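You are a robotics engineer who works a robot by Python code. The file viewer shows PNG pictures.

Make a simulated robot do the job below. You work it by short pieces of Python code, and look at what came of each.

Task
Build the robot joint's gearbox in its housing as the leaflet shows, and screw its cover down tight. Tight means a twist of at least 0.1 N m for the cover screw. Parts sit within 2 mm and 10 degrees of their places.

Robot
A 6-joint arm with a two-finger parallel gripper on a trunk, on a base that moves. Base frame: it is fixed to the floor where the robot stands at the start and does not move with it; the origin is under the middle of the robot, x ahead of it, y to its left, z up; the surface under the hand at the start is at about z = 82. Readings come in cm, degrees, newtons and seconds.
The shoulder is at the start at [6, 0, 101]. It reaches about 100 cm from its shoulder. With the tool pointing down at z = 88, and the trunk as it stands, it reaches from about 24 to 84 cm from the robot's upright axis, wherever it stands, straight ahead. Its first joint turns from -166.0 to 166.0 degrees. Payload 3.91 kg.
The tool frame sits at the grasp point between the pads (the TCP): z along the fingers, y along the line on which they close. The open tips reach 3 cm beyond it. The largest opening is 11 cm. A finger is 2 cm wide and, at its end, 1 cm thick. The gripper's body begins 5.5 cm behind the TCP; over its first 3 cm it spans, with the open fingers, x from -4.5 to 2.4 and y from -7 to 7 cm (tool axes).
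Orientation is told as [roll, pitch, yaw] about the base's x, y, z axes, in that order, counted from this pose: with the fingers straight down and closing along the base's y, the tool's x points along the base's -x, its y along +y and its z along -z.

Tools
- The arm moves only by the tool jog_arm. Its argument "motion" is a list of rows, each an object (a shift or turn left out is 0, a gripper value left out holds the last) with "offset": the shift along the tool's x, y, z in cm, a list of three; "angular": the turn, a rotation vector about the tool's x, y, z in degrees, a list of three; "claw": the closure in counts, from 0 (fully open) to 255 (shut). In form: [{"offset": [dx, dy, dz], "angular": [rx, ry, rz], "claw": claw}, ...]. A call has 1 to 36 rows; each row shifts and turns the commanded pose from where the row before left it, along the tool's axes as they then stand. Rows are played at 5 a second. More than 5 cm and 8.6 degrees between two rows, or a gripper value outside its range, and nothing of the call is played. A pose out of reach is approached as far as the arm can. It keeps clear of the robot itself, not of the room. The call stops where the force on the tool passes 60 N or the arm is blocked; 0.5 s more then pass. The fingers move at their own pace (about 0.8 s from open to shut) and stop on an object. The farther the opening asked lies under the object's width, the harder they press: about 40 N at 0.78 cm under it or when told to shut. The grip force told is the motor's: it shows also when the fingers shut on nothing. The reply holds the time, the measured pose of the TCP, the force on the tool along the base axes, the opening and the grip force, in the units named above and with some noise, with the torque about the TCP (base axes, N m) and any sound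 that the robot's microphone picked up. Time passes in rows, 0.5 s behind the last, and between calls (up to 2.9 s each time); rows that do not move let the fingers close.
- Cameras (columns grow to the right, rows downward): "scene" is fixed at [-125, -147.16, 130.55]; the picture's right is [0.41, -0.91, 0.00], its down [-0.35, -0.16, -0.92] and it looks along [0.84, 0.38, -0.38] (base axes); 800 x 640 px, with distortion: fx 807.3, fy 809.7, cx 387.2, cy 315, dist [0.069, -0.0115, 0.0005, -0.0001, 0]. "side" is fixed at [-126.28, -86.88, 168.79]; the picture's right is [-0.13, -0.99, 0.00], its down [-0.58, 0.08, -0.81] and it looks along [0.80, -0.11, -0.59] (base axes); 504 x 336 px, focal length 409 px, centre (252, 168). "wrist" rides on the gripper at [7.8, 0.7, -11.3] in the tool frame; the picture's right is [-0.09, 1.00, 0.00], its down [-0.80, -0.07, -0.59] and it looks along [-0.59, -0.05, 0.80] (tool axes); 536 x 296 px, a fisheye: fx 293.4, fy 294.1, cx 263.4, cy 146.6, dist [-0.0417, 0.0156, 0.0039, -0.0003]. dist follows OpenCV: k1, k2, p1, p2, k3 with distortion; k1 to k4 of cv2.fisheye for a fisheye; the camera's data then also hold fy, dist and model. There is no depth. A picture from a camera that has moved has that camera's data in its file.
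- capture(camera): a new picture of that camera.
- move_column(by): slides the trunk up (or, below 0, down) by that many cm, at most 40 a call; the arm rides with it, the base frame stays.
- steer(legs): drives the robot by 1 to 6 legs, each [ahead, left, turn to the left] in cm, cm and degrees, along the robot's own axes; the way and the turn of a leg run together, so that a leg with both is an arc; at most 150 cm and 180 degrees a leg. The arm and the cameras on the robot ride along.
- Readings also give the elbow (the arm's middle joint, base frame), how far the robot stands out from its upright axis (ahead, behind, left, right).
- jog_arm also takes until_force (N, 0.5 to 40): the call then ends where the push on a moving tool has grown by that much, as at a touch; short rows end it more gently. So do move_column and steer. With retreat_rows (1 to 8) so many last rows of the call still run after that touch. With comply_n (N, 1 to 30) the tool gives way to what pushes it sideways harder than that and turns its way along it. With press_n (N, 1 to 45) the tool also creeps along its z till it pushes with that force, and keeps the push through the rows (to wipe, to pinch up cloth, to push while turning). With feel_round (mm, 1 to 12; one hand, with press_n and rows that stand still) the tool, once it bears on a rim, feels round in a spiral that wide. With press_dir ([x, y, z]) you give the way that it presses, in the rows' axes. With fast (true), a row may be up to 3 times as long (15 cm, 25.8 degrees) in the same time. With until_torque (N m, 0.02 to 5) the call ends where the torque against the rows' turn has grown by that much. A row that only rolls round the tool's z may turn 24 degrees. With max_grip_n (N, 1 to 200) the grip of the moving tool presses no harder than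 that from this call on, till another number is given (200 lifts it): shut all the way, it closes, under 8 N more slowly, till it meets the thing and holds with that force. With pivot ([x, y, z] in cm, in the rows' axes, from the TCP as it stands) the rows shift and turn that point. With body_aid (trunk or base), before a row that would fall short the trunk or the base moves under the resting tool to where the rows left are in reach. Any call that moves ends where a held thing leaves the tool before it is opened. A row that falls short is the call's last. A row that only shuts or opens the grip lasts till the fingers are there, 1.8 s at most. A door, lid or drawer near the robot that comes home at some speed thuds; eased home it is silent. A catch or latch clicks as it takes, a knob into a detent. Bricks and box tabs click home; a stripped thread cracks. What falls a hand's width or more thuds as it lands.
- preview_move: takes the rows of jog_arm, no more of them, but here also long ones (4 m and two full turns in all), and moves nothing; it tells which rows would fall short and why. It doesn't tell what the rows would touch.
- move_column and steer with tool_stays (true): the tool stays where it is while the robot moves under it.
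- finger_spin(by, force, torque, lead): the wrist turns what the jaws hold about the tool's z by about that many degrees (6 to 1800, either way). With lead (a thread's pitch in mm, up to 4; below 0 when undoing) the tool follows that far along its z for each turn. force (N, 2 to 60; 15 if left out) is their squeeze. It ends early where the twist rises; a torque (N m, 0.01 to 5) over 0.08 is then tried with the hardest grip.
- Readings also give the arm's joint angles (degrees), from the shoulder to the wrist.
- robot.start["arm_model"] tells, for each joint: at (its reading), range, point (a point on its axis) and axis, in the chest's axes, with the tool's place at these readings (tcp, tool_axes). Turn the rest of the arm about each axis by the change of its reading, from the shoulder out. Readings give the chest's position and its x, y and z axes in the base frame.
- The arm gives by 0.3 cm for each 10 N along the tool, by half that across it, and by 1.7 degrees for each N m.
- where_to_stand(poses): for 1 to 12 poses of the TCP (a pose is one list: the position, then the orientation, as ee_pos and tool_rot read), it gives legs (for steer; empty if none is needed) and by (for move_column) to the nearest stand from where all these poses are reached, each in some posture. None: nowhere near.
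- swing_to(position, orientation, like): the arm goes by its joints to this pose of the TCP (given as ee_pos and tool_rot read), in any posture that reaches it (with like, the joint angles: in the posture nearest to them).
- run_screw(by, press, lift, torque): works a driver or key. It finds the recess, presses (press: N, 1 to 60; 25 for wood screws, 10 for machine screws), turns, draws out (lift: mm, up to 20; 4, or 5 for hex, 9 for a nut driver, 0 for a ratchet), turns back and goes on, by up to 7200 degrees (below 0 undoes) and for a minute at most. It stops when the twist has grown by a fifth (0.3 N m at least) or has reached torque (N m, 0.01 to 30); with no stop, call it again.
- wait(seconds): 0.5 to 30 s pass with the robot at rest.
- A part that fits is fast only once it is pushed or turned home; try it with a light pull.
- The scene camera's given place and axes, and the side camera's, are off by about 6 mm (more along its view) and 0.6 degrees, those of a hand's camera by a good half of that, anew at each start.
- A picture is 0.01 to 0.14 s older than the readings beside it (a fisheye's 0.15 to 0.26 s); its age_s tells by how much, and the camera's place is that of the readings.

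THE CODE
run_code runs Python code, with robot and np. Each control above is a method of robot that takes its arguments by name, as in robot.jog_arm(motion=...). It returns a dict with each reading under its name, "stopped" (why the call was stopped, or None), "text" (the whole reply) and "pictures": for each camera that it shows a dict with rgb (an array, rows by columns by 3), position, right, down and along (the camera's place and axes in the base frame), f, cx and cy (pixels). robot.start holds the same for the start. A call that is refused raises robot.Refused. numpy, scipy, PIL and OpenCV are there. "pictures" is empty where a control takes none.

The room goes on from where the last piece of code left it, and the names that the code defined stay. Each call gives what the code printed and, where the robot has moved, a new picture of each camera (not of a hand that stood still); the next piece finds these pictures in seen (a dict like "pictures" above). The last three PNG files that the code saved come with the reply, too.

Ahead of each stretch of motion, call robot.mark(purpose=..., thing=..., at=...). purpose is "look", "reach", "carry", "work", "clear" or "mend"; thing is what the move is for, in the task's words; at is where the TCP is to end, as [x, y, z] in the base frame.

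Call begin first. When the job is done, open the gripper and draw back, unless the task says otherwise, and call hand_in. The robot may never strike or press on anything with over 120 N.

Request:
begin()

```text
The code runs in /workdir/runs/start0.
time_s: 0.0
ee_pos: [20.37, -38.87, 111.0]
tool_rot: [0.1, 0.0, 0.0]
ft_force: [-0.8, 0.0, 0.3]
torque: [-0.04, -0.02, -0.03]
width: 11.0
gripper_force: 0.1
joint angles: [60.6, 15.4, 0.0, 86.3, 0.0, 78.3, -60.6]
elbow: [9.17, -5.82, 144.06]
trunk travel left (down, up): [-42.5, 11.5]
robot x, y, heading: [-0.44, -0.05, -0.2]
stands out: [31.1, 28.0, 28.0, 45.9]
chest position: [-0.08, -0.12, 100.93]
chest axes: [[1.0, 0.0, 0.0001], [0.0, 1.0, 0.001], [-0.0001, -0.001, 1.0]]
at 0 s; pictures: scene, wrist, side
```

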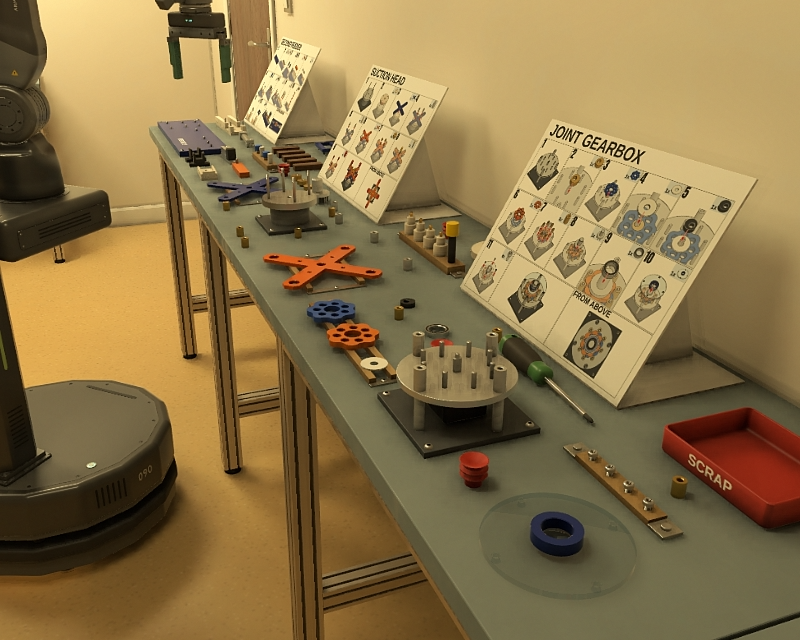

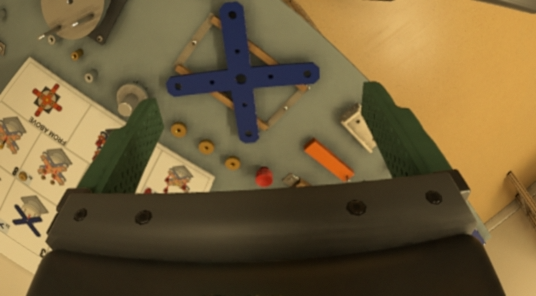

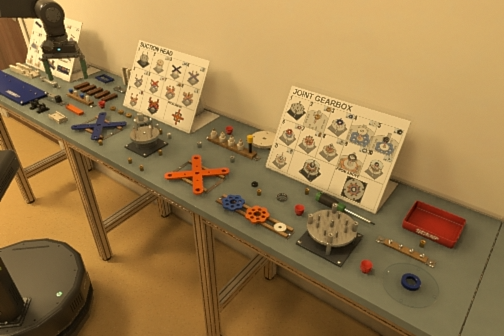

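```python
import numpy as np, cv2
from PIL import Image
print(robot.start.keys())
print(robot.start['text'])
print(robot.start['arm_model'])
for k,v in robot.start['pictures'].items():
    print(k,{a:b for a,b in v.items() if a!='rgb'})
sc=robot.start['pictures']['scene']['rgb']
def crop(img,x0,y0,x1,y1,s,name):
    c=cv2.resize(np.ascontiguousarray(img[y0:y1,x0:x1]),None,fx=s,fy=s,interpolation=cv2.INTER_CUBIC)
    Image.fromarray(c).save(name)
crop(sc,450,110,770,420,4,'a.png')
crop(sc,290,270,720,620,3,'b.png')
```

```text
dict_keys(['stopped', 'text', 'time_s', 'ee_pos', 'tool_rot', 'ft_force', 'torque', 'width', 'gripper_force', 'joint angles', 'elbow', 'trunk travel left (down, up)', 'robot x, y, heading', 'stands out', 'chest position', 'chest axes', 'pictures', 'arm_model'])
time_s: 0.0
ee_pos: [20.37, -38.87, 111.0]
tool_rot: [0.1, 0.0, 0.0]
ft_force: [-0.8, 0.0, 0.3]
torque: [-0.04, -0.02, -0.03]
width: 11.0
gripper_force: 0.1
joint angles: [60.6, 15.4, 0.0, 86.3, 0.0, 78.3, -60.6]
elbow: [9.17, -5.82, 144.06]
trunk travel left (down, up): [-42.5, 11.5]
robot x, y, heading: [-0.44, -0.05, -0.2]
stands out: [31.1, 28.0, 28.0, 45.9]
chest position: [-0.08, -0.12, 100.93]
chest axes: [[1.0, 0.0, 0.0001], [0.0, 1.0, 0.001], [-0.0001, -0.001, 1.0]]
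{'at': [60.56, 15.37, 0.0, 86.32, 0.0, 78.31, -60.56], 'range': [[-164.0, 164.0], [-84.0, 118.0], [0.0, 0.0], [2.0, 152.0], [-164.0, 164.0], [-115.0, 115.0], [-172.0, 172.0]], 'point': [[6.0, 0.09, -17.99], [6.01, 0.11, 0.01], [7.69, -2.86, 12.45], [9.24, -5.58, 42.8], [14.29, -14.53, 35.58], [20.4, -38.61, 30.65], [20.4, -38.62, 23.65]], 'axis': [[-0.0001, -0.001, -1.0], [0.8709, 0.4914, -0.0006], [0.0, 0.0, 0.0], [0.8709, 0.4914, -0.0006], [0.4812, -0.8531, -0.2017], [0.8709, 0.4915, -0.0006], [-0.0001, -0.0011, -1.0]], 'slides': [False, False, False, False, False, False, False], 'tcp': [20.39, -38.63, 10.15], 'tool_axes': [[-1.0, 0.0, 0.0001], [0.0, 1.0, -0.0011], [-0.0001, -0.0011, -1.0]]}
scene {'position': array([-125.  , -147.16,  130.55]), 'right': array([ 0.4108, -0.9117,  0.    ]), 'down': array([-0.3476, -0.1566, -0.9245]), 'along': array([ 0.8429,  0.3798, -0.3812]), 'f': 807.3, 'cx': 387.2, 'cy': 315.0, 'fy': 809.7, 'dist': array([ 0.069 , -0.0115,  0.0005, -0.0001,  0.    ]), 'model': 'radial', 'age_s': 0.126}
wrist {'position': array([ 12.63, -38.2 , 122.35]), 'right': array([8.780e-02, 9.961e-01, 9.000e-04]), 'down': array([ 0.8011, -0.0711,  0.5943]), 'along': array([ 0.5921, -0.0514, -0.8043]), 'f': 293.4, 'cx': 263.4, 'cy': 146.6, 'fy': 294.1, 'dist': array([-0.0417,  0.0156,  0.0039, -0.0003]), 'model': 'fisheye', 'age_s': 0.218}
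side {'position': array([-126.28,  -86.88,  168.79]), 'right': array([-0.1315, -0.9913,  0.    ]), 'down': array([-0.5811,  0.0771, -0.8102]), 'along': array([ 0.8031, -0.1065, -0.5862]), 'f': 408.8, 'cx': 252.0, 'cy': 168.0, 'age_s': 0.101}
at 0 s; pictures: a.png, b.png
```

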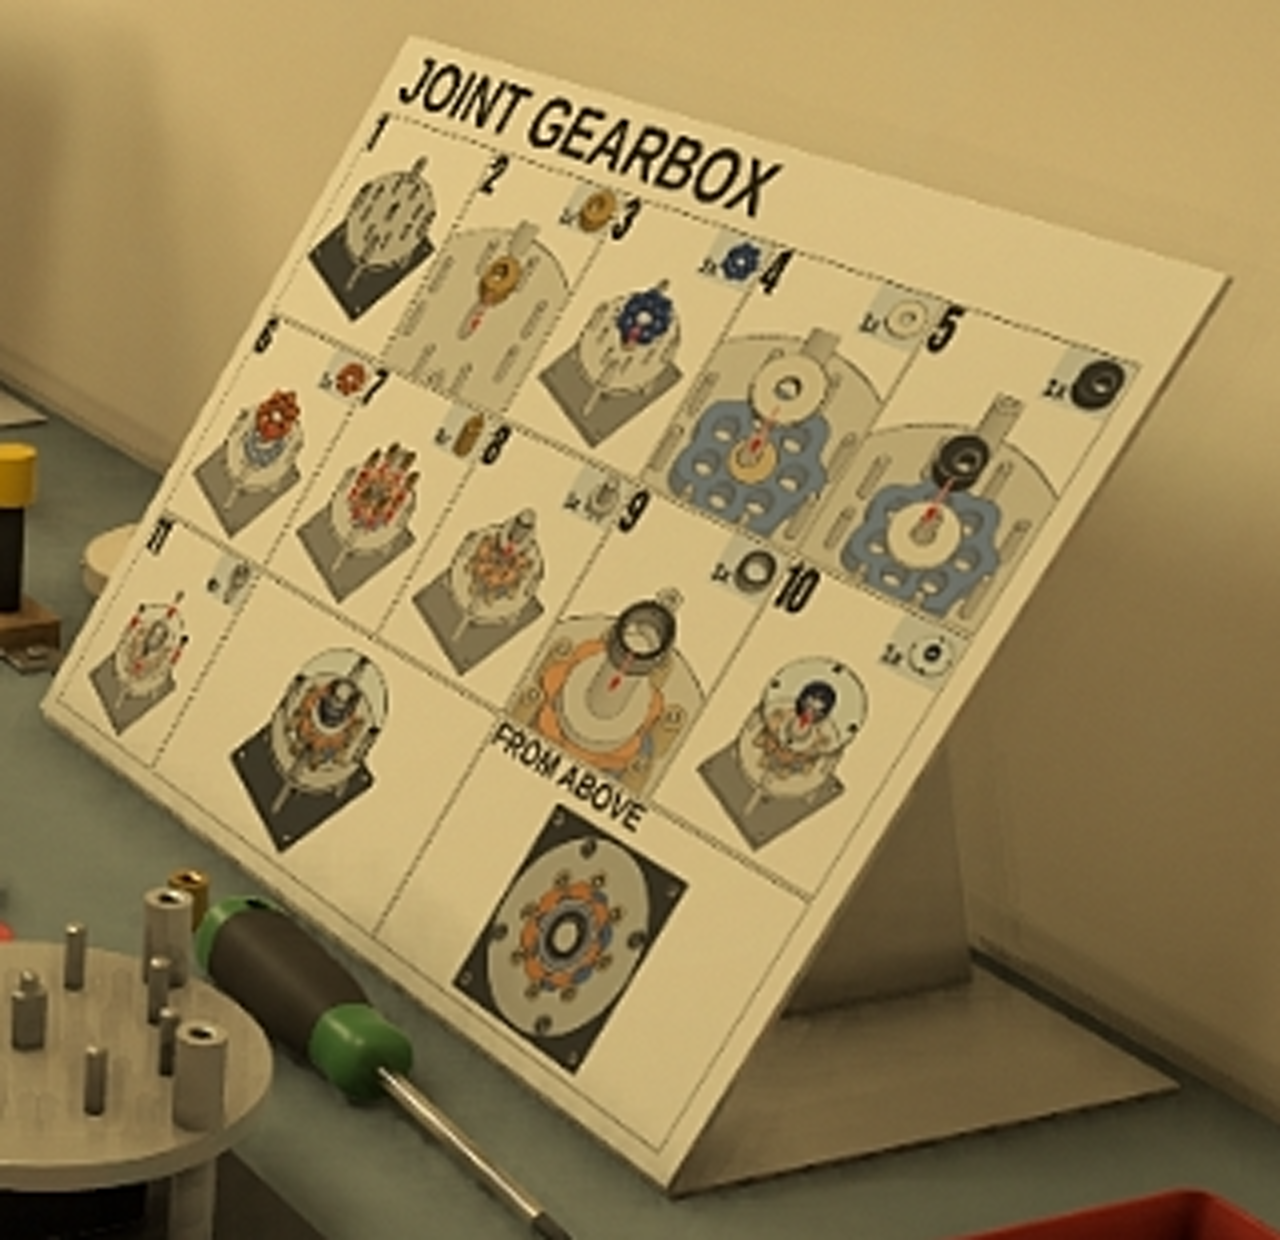

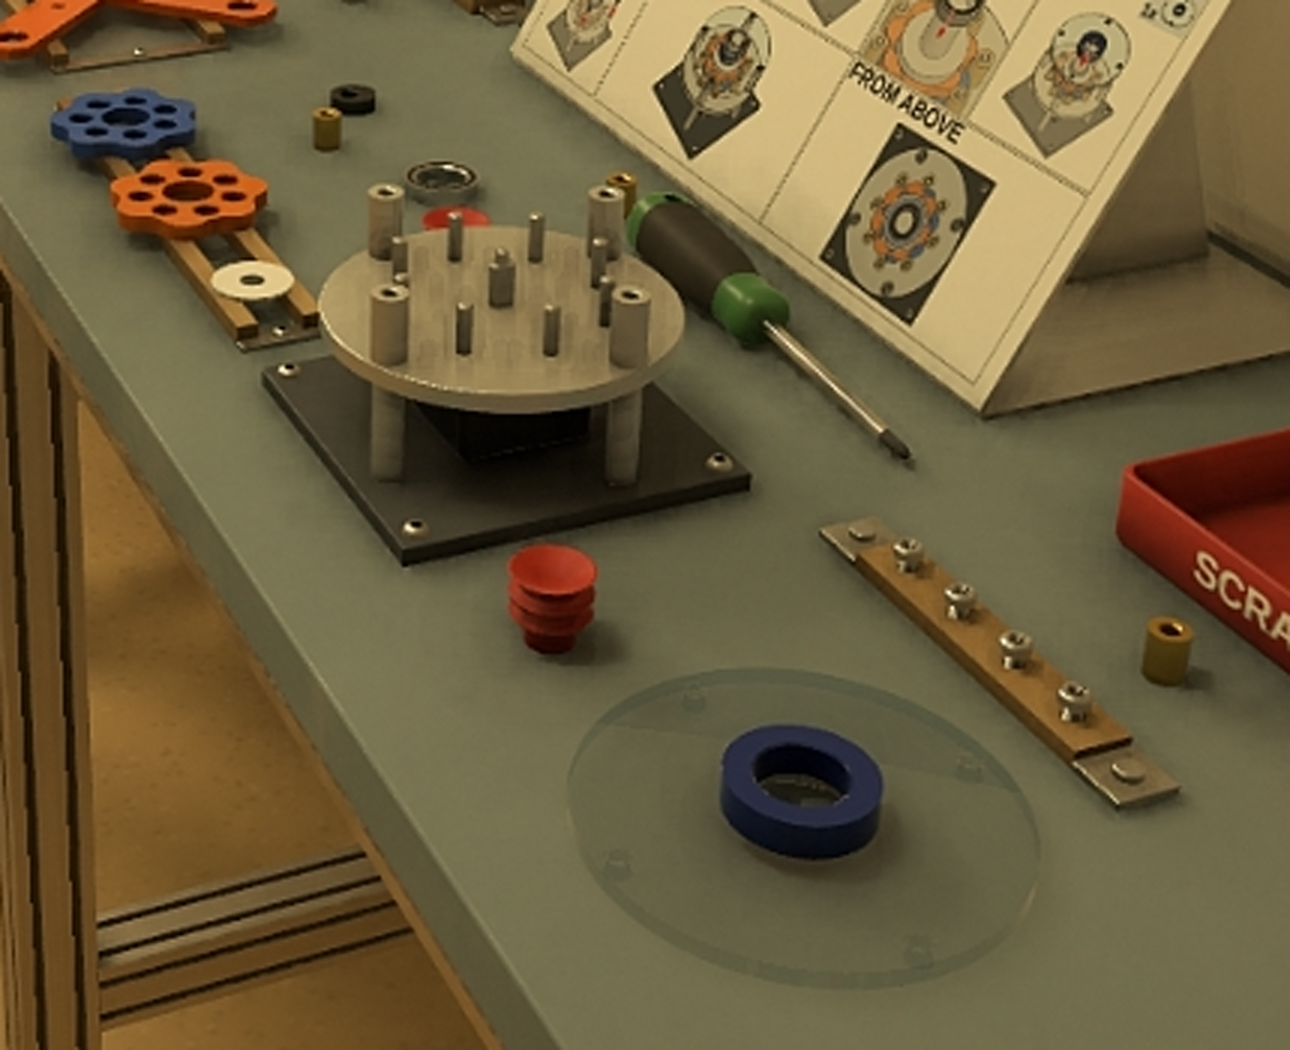

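```python
def avg(cam,n=12):
    L=[]
    for i in range(n):
        r=robot.capture(camera=cam)
        p=r['pictures'][cam]
        L.append(p['rgb'].astype(np.float32))
    q=dict(p); q['rgb']=np.clip(np.mean(L,0),0,255).astype(np.uint8); q['f32']=np.mean(L,0)
    print(cam,'noise',np.std(L,0).mean())
    return q
S0=avg('scene'); D0=avg('side')
def wb(img,g=(1.0,1.1,1.55),gam=0.8):
    x=np.clip(img.astype(np.float32)/255*np.array(g),0,1)**gam
    return (x*255).astype(np.uint8)
crop(wb(S0['rgb']),190,130,500,350,4,'a.png')
crop(wb(D0['rgb']),80,100,480,320,3.5,'b.png')
crop(wb(S0['rgb']),140,90,360,260,6,'c.png')
```

```text
scene noise 0.7230216
side noise 0.74316204
at 0 s; pictures: a.png, b.png, c.png
```

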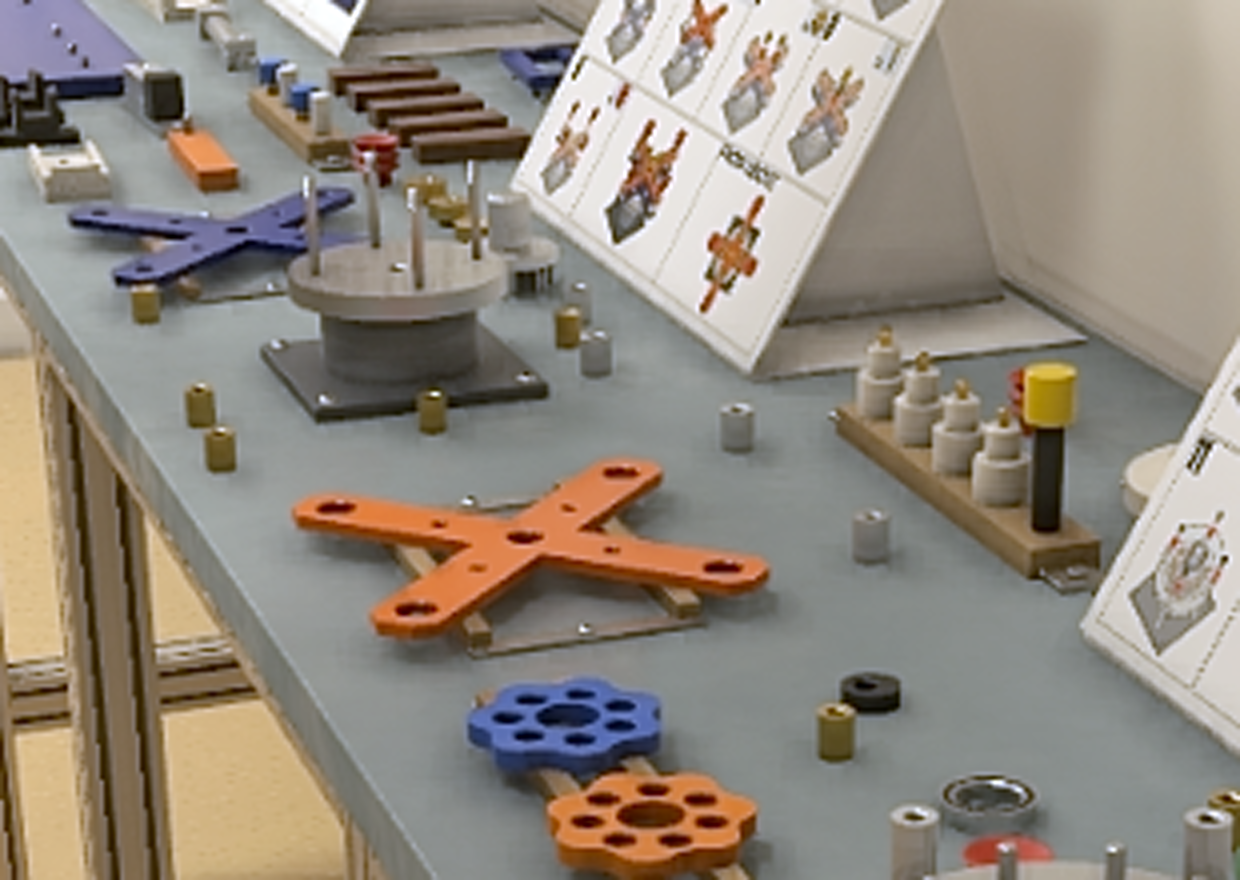

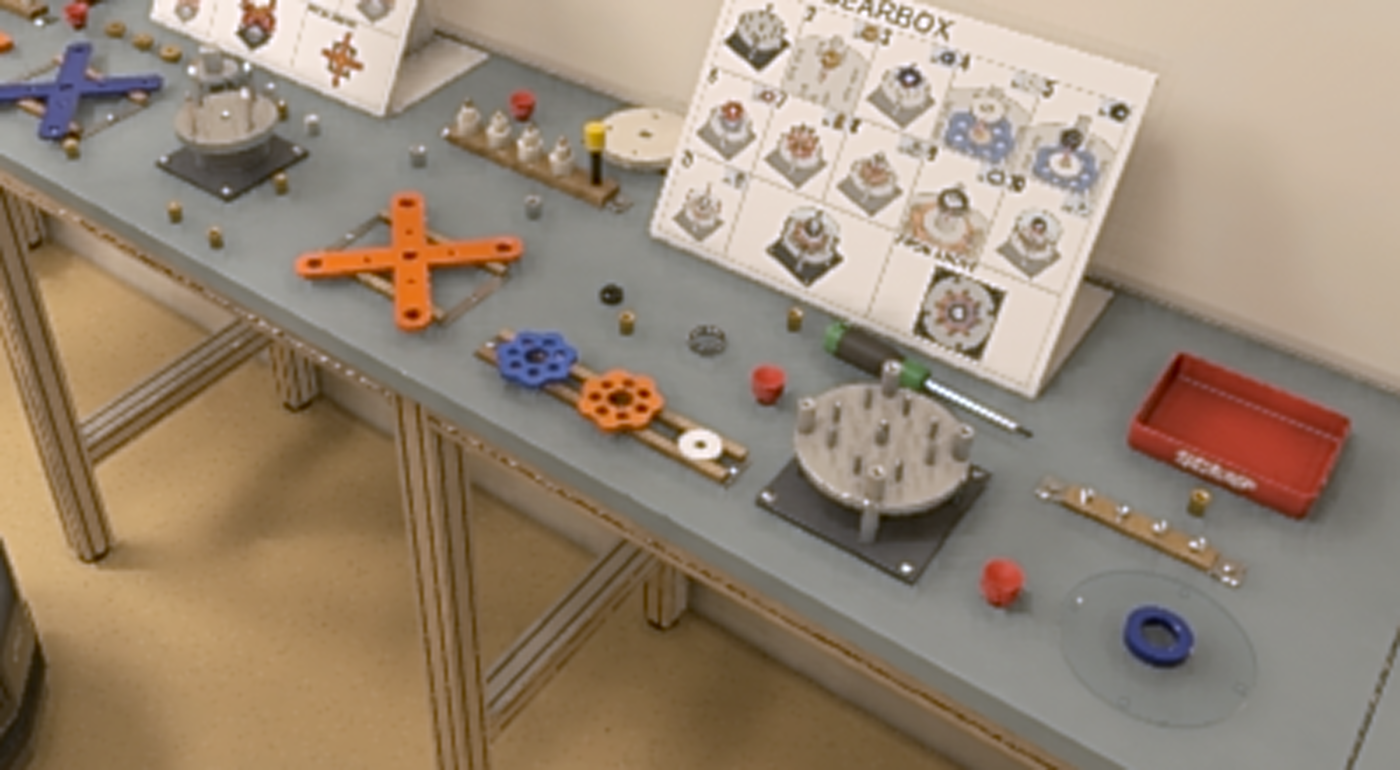

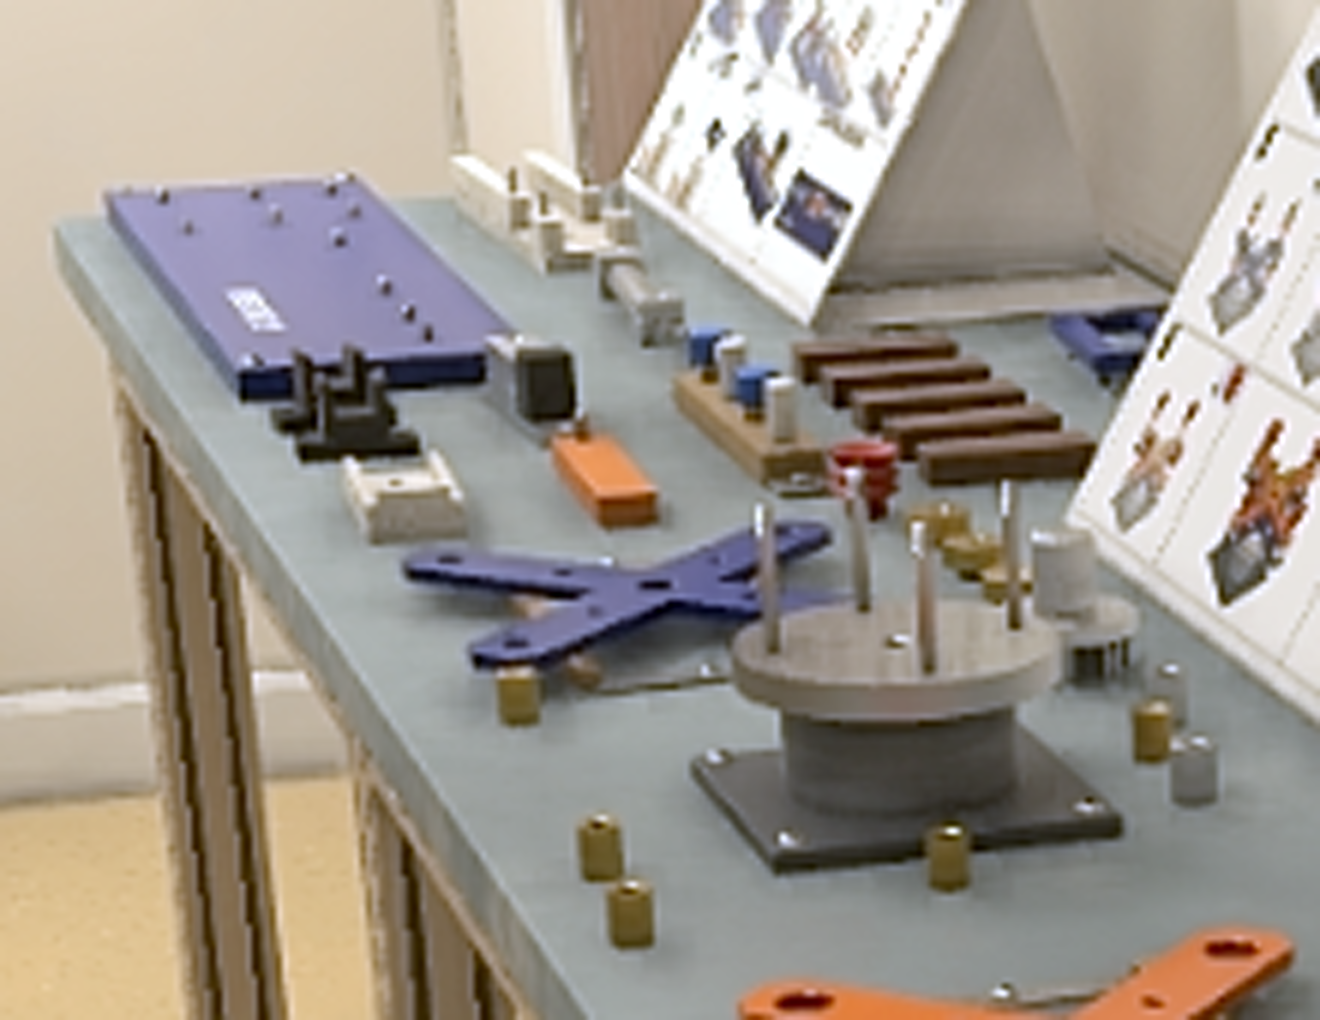

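```python
def camR(c): return np.array([c['right'],c['down'],c['along']],float)
def proj(c,P):
    P=np.asarray(P,float); sh=P.shape[:-1]; P=P.reshape(-1,3)
    X=(P-np.array(c['position']))@camR(c).T
    fy=c.get('fy',c['f']); m=c.get('model',None)
    if m=='fisheye':
        r=np.hypot(X[:,0],X[:,1]); th=np.arctan2(r,X[:,2]); k=c['dist']
        td=th*(1+k[0]*th**2+k[1]*th**4+k[2]*th**6+k[3]*th**8)
        s=td/np.maximum(r,1e-9); x=X[:,0]*s; y=X[:,1]*s
    else:
        x=X[:,0]/X[:,2]; y=X[:,1]/X[:,2]
        if m=='radial':
            k1,k2,p1,p2,k3=c['dist']; r2=x*x+y*y; q=1+k1*r2+k2*r2**2+k3*r2**3
            x,y=x*q+2*p1*x*y+p2*(r2+2*x*x), y*q+p1*(r2+2*y*y)+2*p2*x*y
    return np.stack([c['f']*x+c['cx'],fy*y+c['cy']],-1).reshape(sh+(2,))
def ray(c,uv):
    uv=np.asarray(uv,float).reshape(-1,1,2); fy=c.get('fy',c['f']); m=c.get('model',None)
    K=np.array([[c['f'],0,c['cx']],[0,fy,c['cy']],[0,0,1.]])
    if m=='fisheye': n=cv2.fisheye.undistortPoints(uv,K,np.array(c['dist'],float).reshape(4,1))
    elif m=='radial': n=cv2.undistortPoints(uv,K,np.array(c['dist'],float))
    else: n=cv2.undistortPoints(uv,K,None)
    n=n.reshape(-1,2); d=np.c_[n,np.ones(len(n))]@camR(c)
    return (d/np.linalg.norm(d,axis=1,keepdims=True)).squeeze()
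def onz(c,uv,z):
    d=ray(c,uv); p=np.array(c['position'],float)
    t=(z-p[2])/d[...,2]
    return p+d*np.asarray(t)[...,None]
def tri(obs):
    A=np.zeros((3,3)); b=np.zeros(3)
    for c,uv in obs:
        d=ray(c,uv); M=np.eye(3)-np.outer(d,d); A+=M; b+=M@np.array(c['position'])
    P=np.linalg.solve(A,b)
    return P,[np.round(proj(c,P)-np.array(uv),1) for c,uv in obs]
def top(c,x0,x1,y0,y1,z,s,img=None):
    xs=np.arange(x0,x1,1/s); ys=np.arange(y1,y0,-1/s)
    X,Y=np.meshgrid(xs,ys); uv=proj(c,np.stack([X,Y,np.full_like(X,z)],-1)).astype(np.float32)
    return cv2.remap(c['rgb'] if img is None else img,uv[...,0],uv[...,1],cv2.INTER_CUBIC)
def grid(im,x0,x1,y0,y1,s,step=10):
    im=im.copy()
    for x in np.arange(np.ceil(x0/step)*step,x1,step):
        u=int((x-x0)*s); cv2.line(im,(u,0),(u,8),(255,0,0),1); cv2.putText(im,'%g'%x,(u-10,22),0,0.4,(255,0,0),1)
        for y in np.arange(np.ceil(y0/step)*step,y1,step):
            cv2.drawMarker(im,(u,int((y1-y)*s)),(0,255,255),cv2.MARKER_CROSS,6,1)
    for y in np.arange(np.ceil(y0/step)*step,y1,step):
        v=int((y1-y)*s); cv2.putText(im,'%g'%y,(2,v+4),0,0.4,(255,0,0),1)
    return im
W0=avg('wrist',6)
B=(-100,60,-160,-10)
Image.fromarray(grid(wb(top(D0,*B,82,7)),*B,7)).save('a.png')
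Image.fromarray(grid(wb(top(S0,*B,82,7)),*B,7)).save('b.png')
crop(wb(W0['rgb']),0,0,400,230,3.5,'c.png')
```

```text
wrist noise 4.3470397
at 0 s; pictures: a.png, b.png, c.png
```

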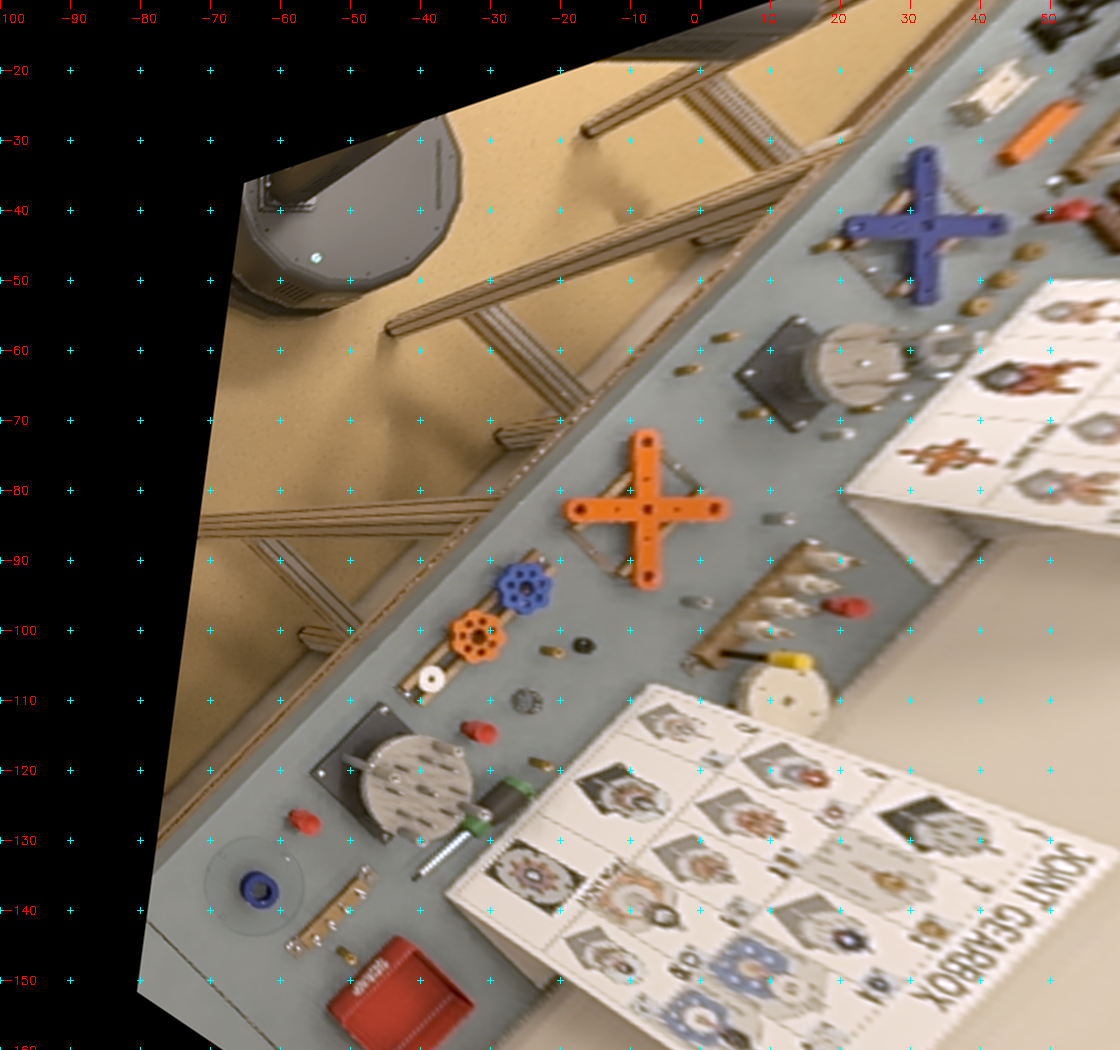

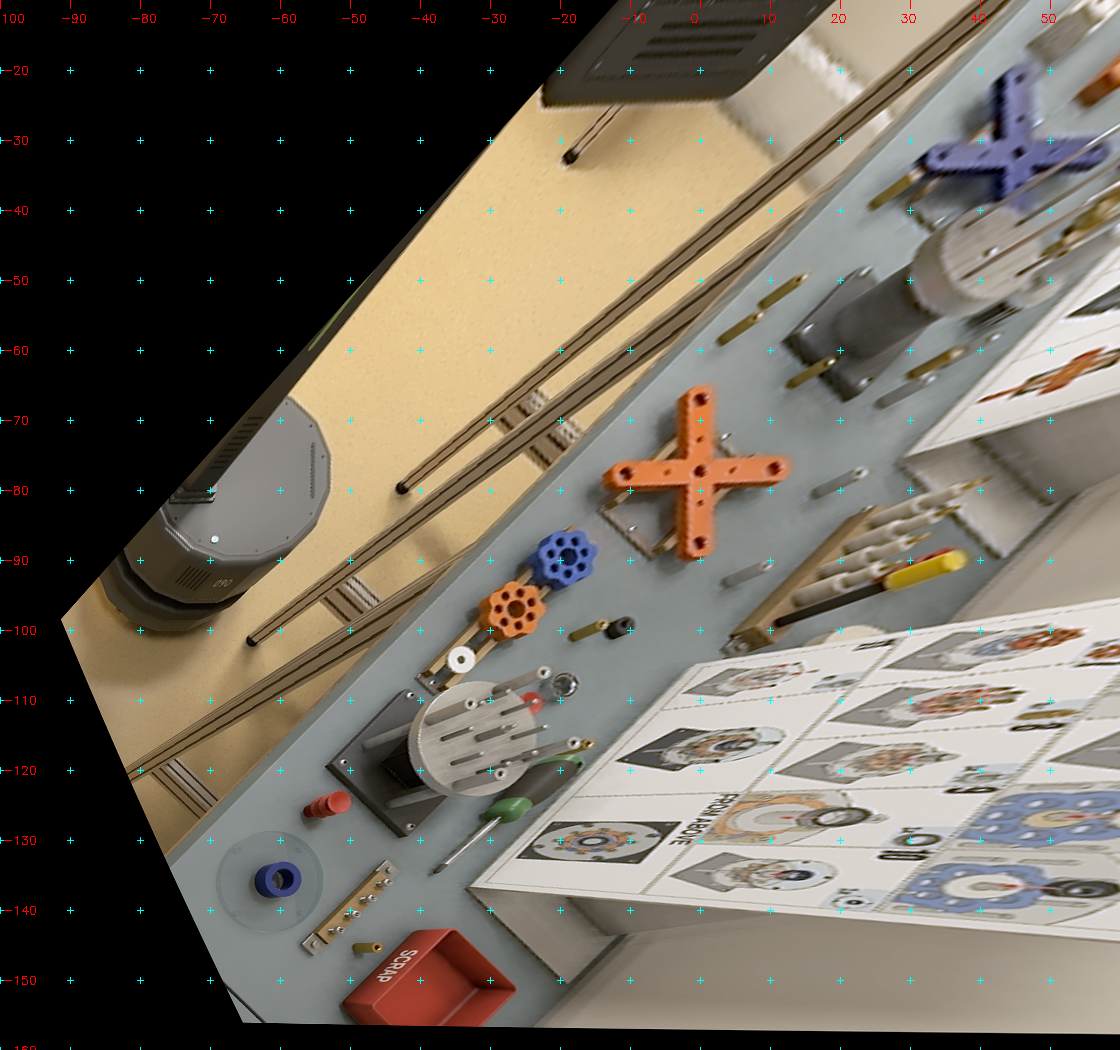

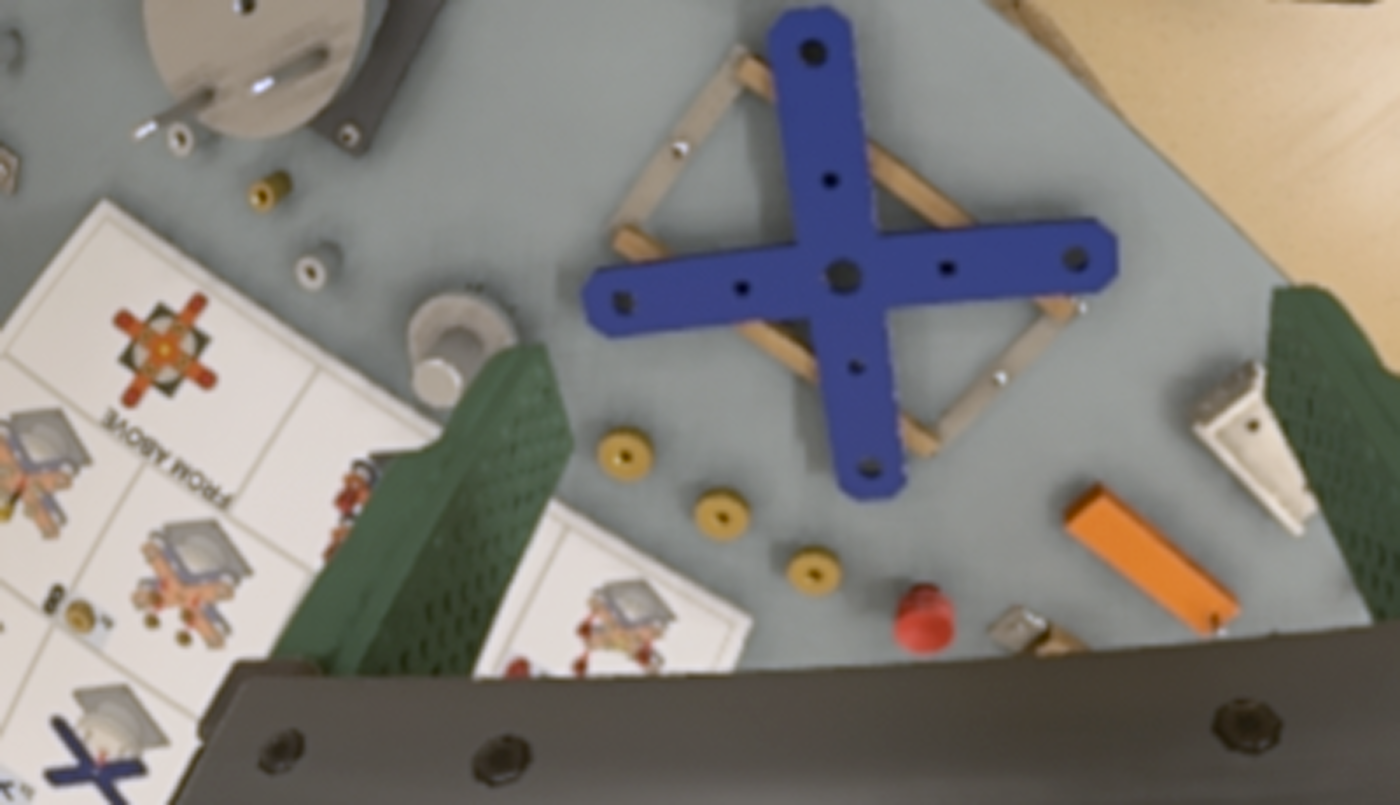

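```python
crop(wb(D0['rgb']),0,20,200,190,7,'a.png')
crop(wb(D0['rgb']),190,110,380,280,7,'b.png')
crop(wb(S0['rgb']),380,290,540,460,7,'c.png')
```

```text
at 0 s; pictures: a.png, b.png, c.png
```

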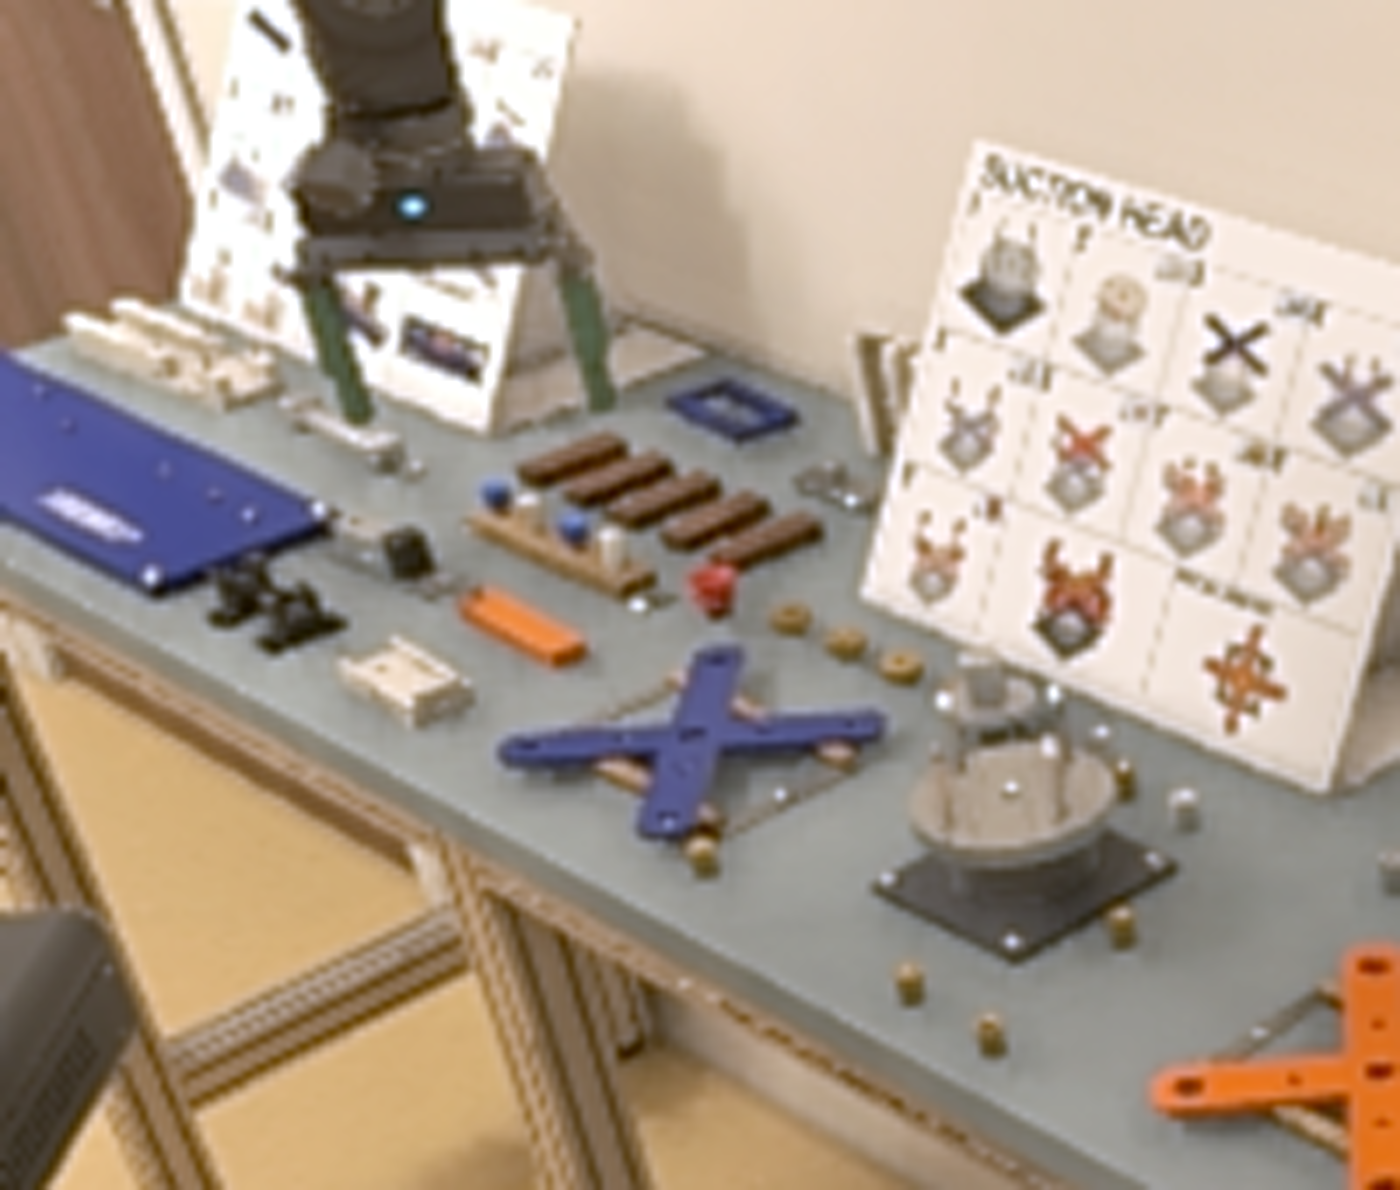

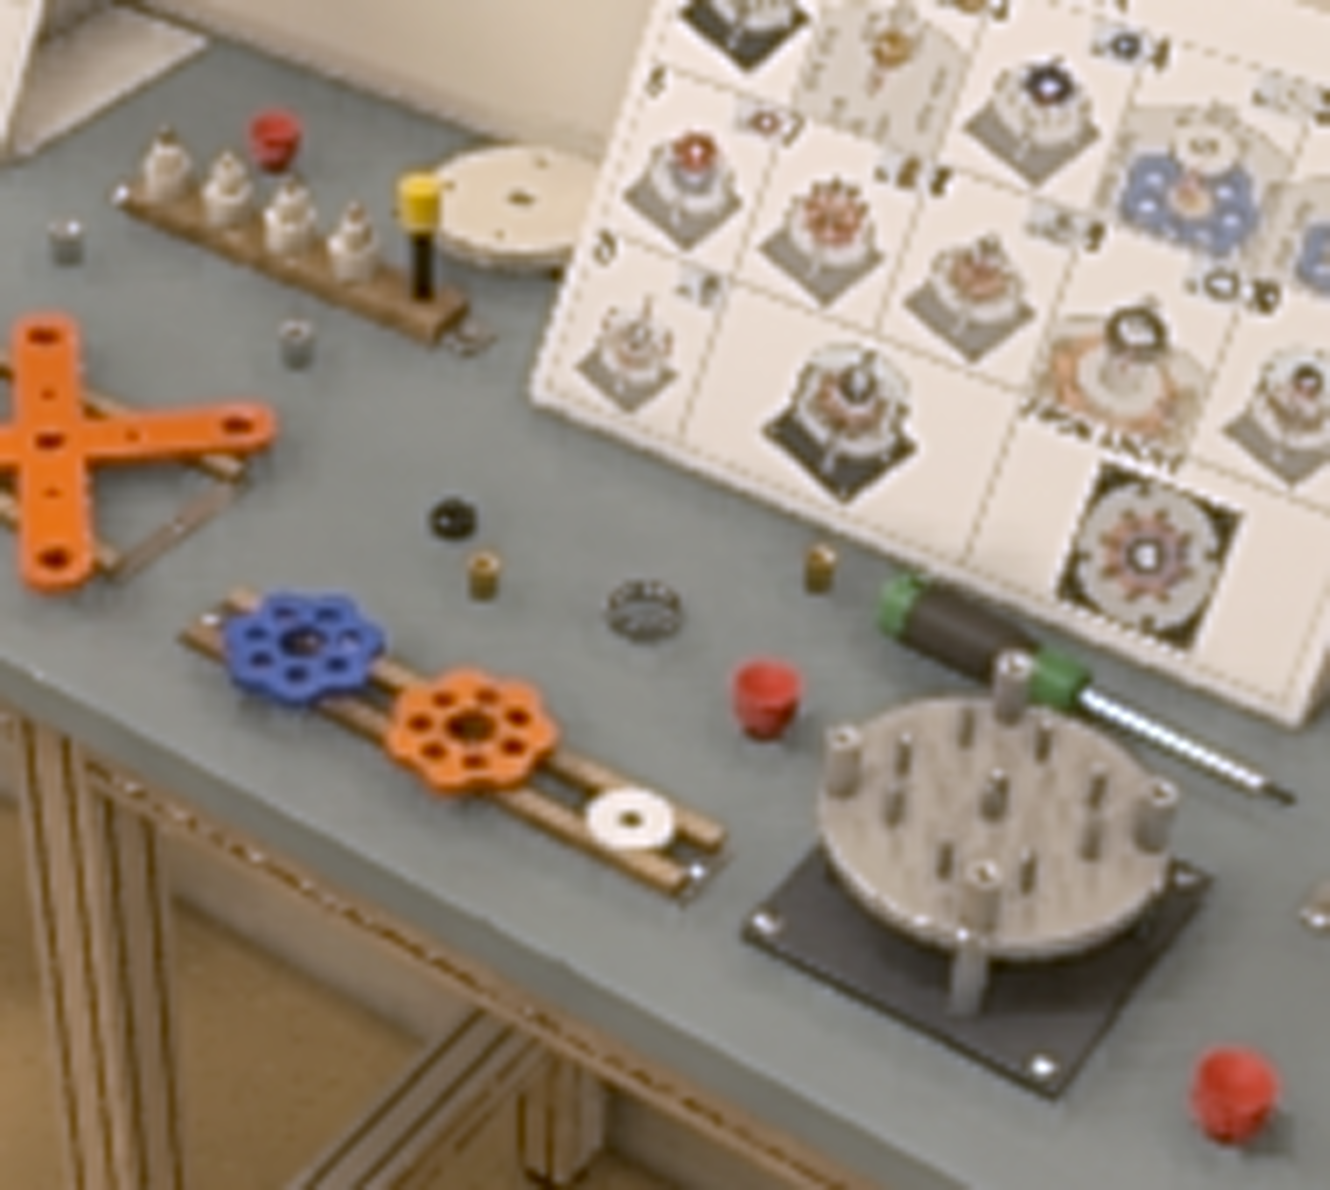

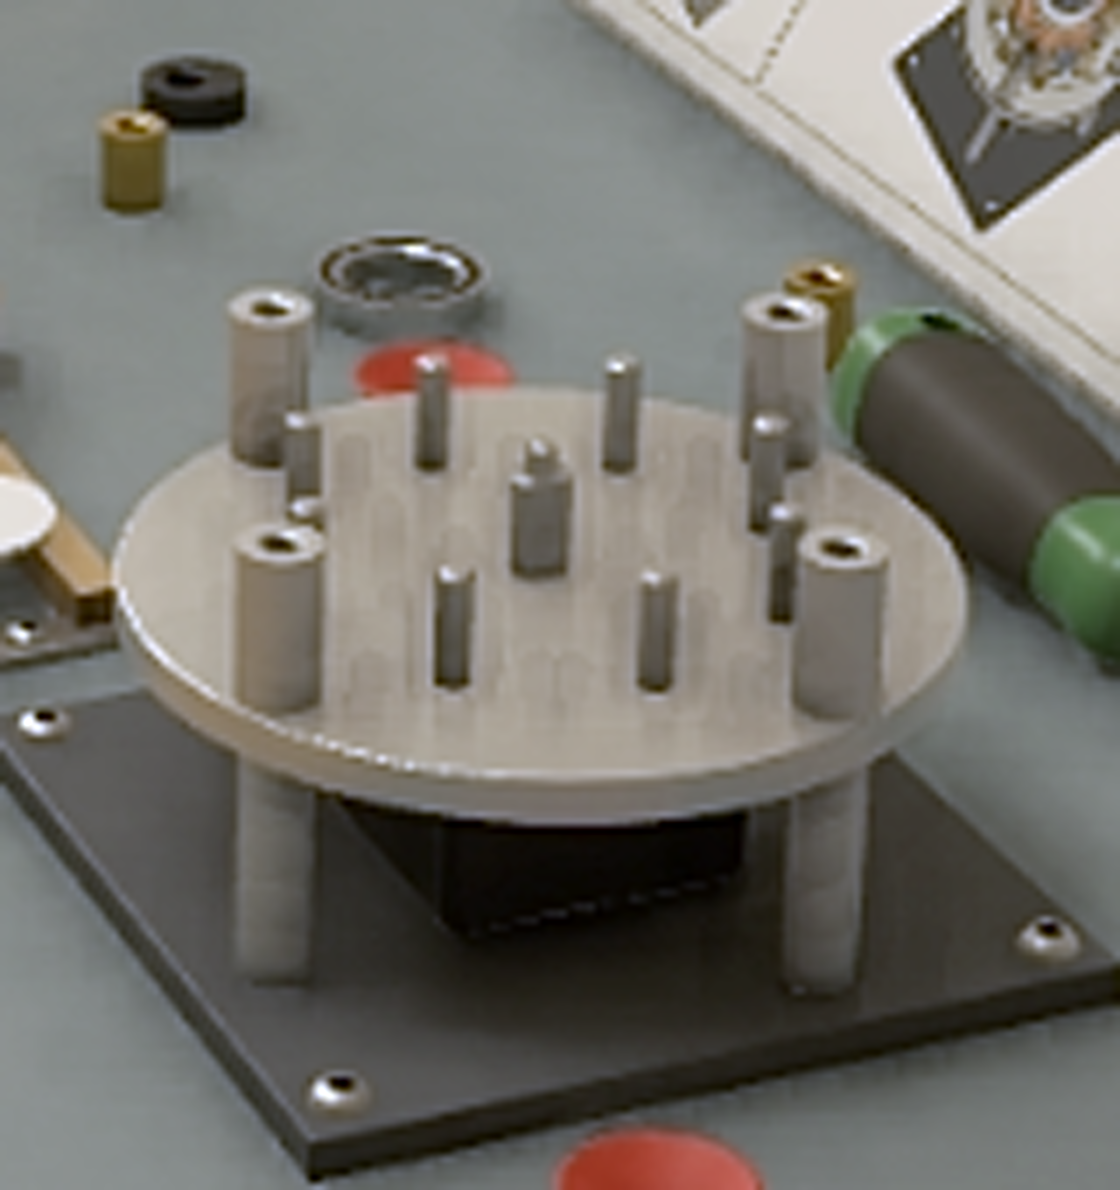

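```python
def sc_(x,y): return (380+(x+.5)/7-.5,290+(y+.5)/7-.5)
def sd_(x,y): return (190+(x+.5)/7-.5,110+(y+.5)/7-.5)
pairs={'post_far_left':(sc_(268,306),sd_(843,741)),'post_far_right':(sc_(784,311),sd_(1013,665)),'post_near_left':(sc_(278,543),sd_(983,874)),'post_near_right':(sc_(843,548),sd_(1158,794)),
'bolt1':(sc_(43,720),sd_(764,922)),'bolt2':(sc_(340,1088),sd_(1042,1066)),'bolt3':(sc_(1048,935),sd_(1186,878)),
'blackcam':(sc_(194,78),sd_(453,515)),'rol':(sc_(133,124),sd_(484,560)),'rol2':(sc_(820,275),sd_(820,554)),'bearing':(sc_(402,270),sd_(646,604))}
for k,(a,b) in pairs.items():
    P,e=tri([(S0,a),(D0,b)]); print(k,P.round(2),e)
def sa(x,y): return (190+(x+.5)/4-.5,130+(y+.5)/4-.5)
def da(x,y): return ((x+.5)/7-.5,20+(y+.5)/7-.5)
def wa(x,y): return ((x+.5)/3.5-.5,(y+.5)/3.5-.5)
print('bluecross',tri([(S0,sa(238,230)),(D0,da(691,735)),(W0,wa(843,276))]))
print('bluecross',tri([(D0,da(691,735)),(W0,wa(843,276))]))
print('bluecross',tri([(S0,sa(238,230)),(W0,wa(843,276))]))
print('roller',tri([(S0,sa(568,311)),(D0,da(1124,766)),(W0,wa(262,196))]))
print('bolt',tri([(S0,sa(319,400)),(D0,da(1012,941))]))
print('orange',tri([(S0,sa(524,537)),(D0,sd_(49,440))]))
print('blue',tri([(S0,sa(568,715)),(D0,sd_(302,641))]))
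print('or',tri([(S0,sa(651,816)),(D0,sd_(470,727))]))
```

```text
post_far_left [ -44.28 -114.31   91.78] [array([-3.5,  4.2]), array([ 0.9, -2.1])]
post_far_right [ -40.85 -122.31   91.81] [array([-3.2,  3.8]), array([ 0.8, -1.8])]
post_near_left [ -52.09 -117.73   91.6 ] [array([-3.3,  4. ]), array([ 0.8, -2. ])]
post_near_right [ -48.8  -125.75   91.64] [array([-3.5,  4.2]), array([ 0.8, -1.9])]
bolt1 [ -46.44 -111.1    84.27] [array([-3.5,  4.2]), array([ 0.8, -2.2])]
bolt2 [ -55.13 -120.05   84.1 ] [array([-3.8,  4.6]), array([ 0.8, -2.3])]
bolt3 [ -46.53 -128.84   84.4 ] [array([-3.4,  4. ]), array([ 0.8, -1.9])]
blackcam [ -18.81 -102.2    84.78] [array([-3. ,  3.6]), array([ 0.8, -1.9])]
rol [ -23.67 -102.93   85.69] [array([-2.6,  3.1]), array([ 0.7, -1.7])]
rol2 [ -25.32 -118.49   85.67] [array([-2.7,  3.2]), array([ 0.7, -1.6])]
bearing [ -26.55 -110.08   84.7 ] [array([-3. ,  3.6]), array([ 0.8, -1.9])]
bluecross (array([ 27.94240646, -43.1674122 ,  85.7491179 ]), [array([-1.6,  5.1]), array([-1.2, -2.8]), array([-4. ,  0.4])])
bluecross (array([ 28.78708025, -42.97181131,  83.89546743]), [array([-0.3,  0.2]), array([-0.8,  0.6])])
bluecross (array([ 27.99811927, -42.97718111,  86.67196167]), [array([-2.5,  1. ]), array([-3.1,  3.4])])
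roller (array([ 20.44523705, -68.48113612,  85.56405943]), [array([-1.5,  5.9]), array([-1.3, -1.7]), array([-4.3,  2.7])])
bolt (array([  2.28674243, -64.42859854,  85.82785885]), [array([-2.4,  2.8]), array([ 0.8, -1.8])])
orange (array([-11.60450856, -83.18156371,  85.82992244]), [array([-2.7,  3.2]), array([ 0.8, -1.9])])
blue (array([-28.11194401, -94.04661604,  85.62326456]), [array([-3. ,  3.5]), array([ 0.8, -2. ])])
or (array([ -34.5705512 , -100.71668117,   85.40425422]), [array([-2.9,  3.5]), array([ 0.7, -1.9])])
at 0 s; pictures: none, as the robot has not moved
```

```python
src=np.float32([[450+409/4,110+36/4],[450+1229/4,110+273/4],[450+668/4,110+1190/4],[450+42/4,110+708/4]])-0.375
Wd,Hd=2100,1620
H=cv2.getPerspectiveTransform(src,np.float32([[0,0],[Wd,0],[Wd,Hd],[0,Hd]]))
L=cv2.warpPerspective(wb(S0['rgb'],(1.0,1.1,1.5),0.9),H,(Wd,Hd),flags=cv2.INTER_LANCZOS4)
Image.fromarray(L[:1150,:1300]).save('a.png'); Image.fromarray(L[150:,1000:]).save('b.png'); Image.fromarray(L[1000:,:1300]).save('c.png')
r=robot.capture(camera='wrist'); print(r.keys()); print(r['text'])
```

```text
dict_keys(['stopped', 'text', 'taken', 'pictures'])
taken
at 0 s; pictures: a.png, b.png, c.png
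```

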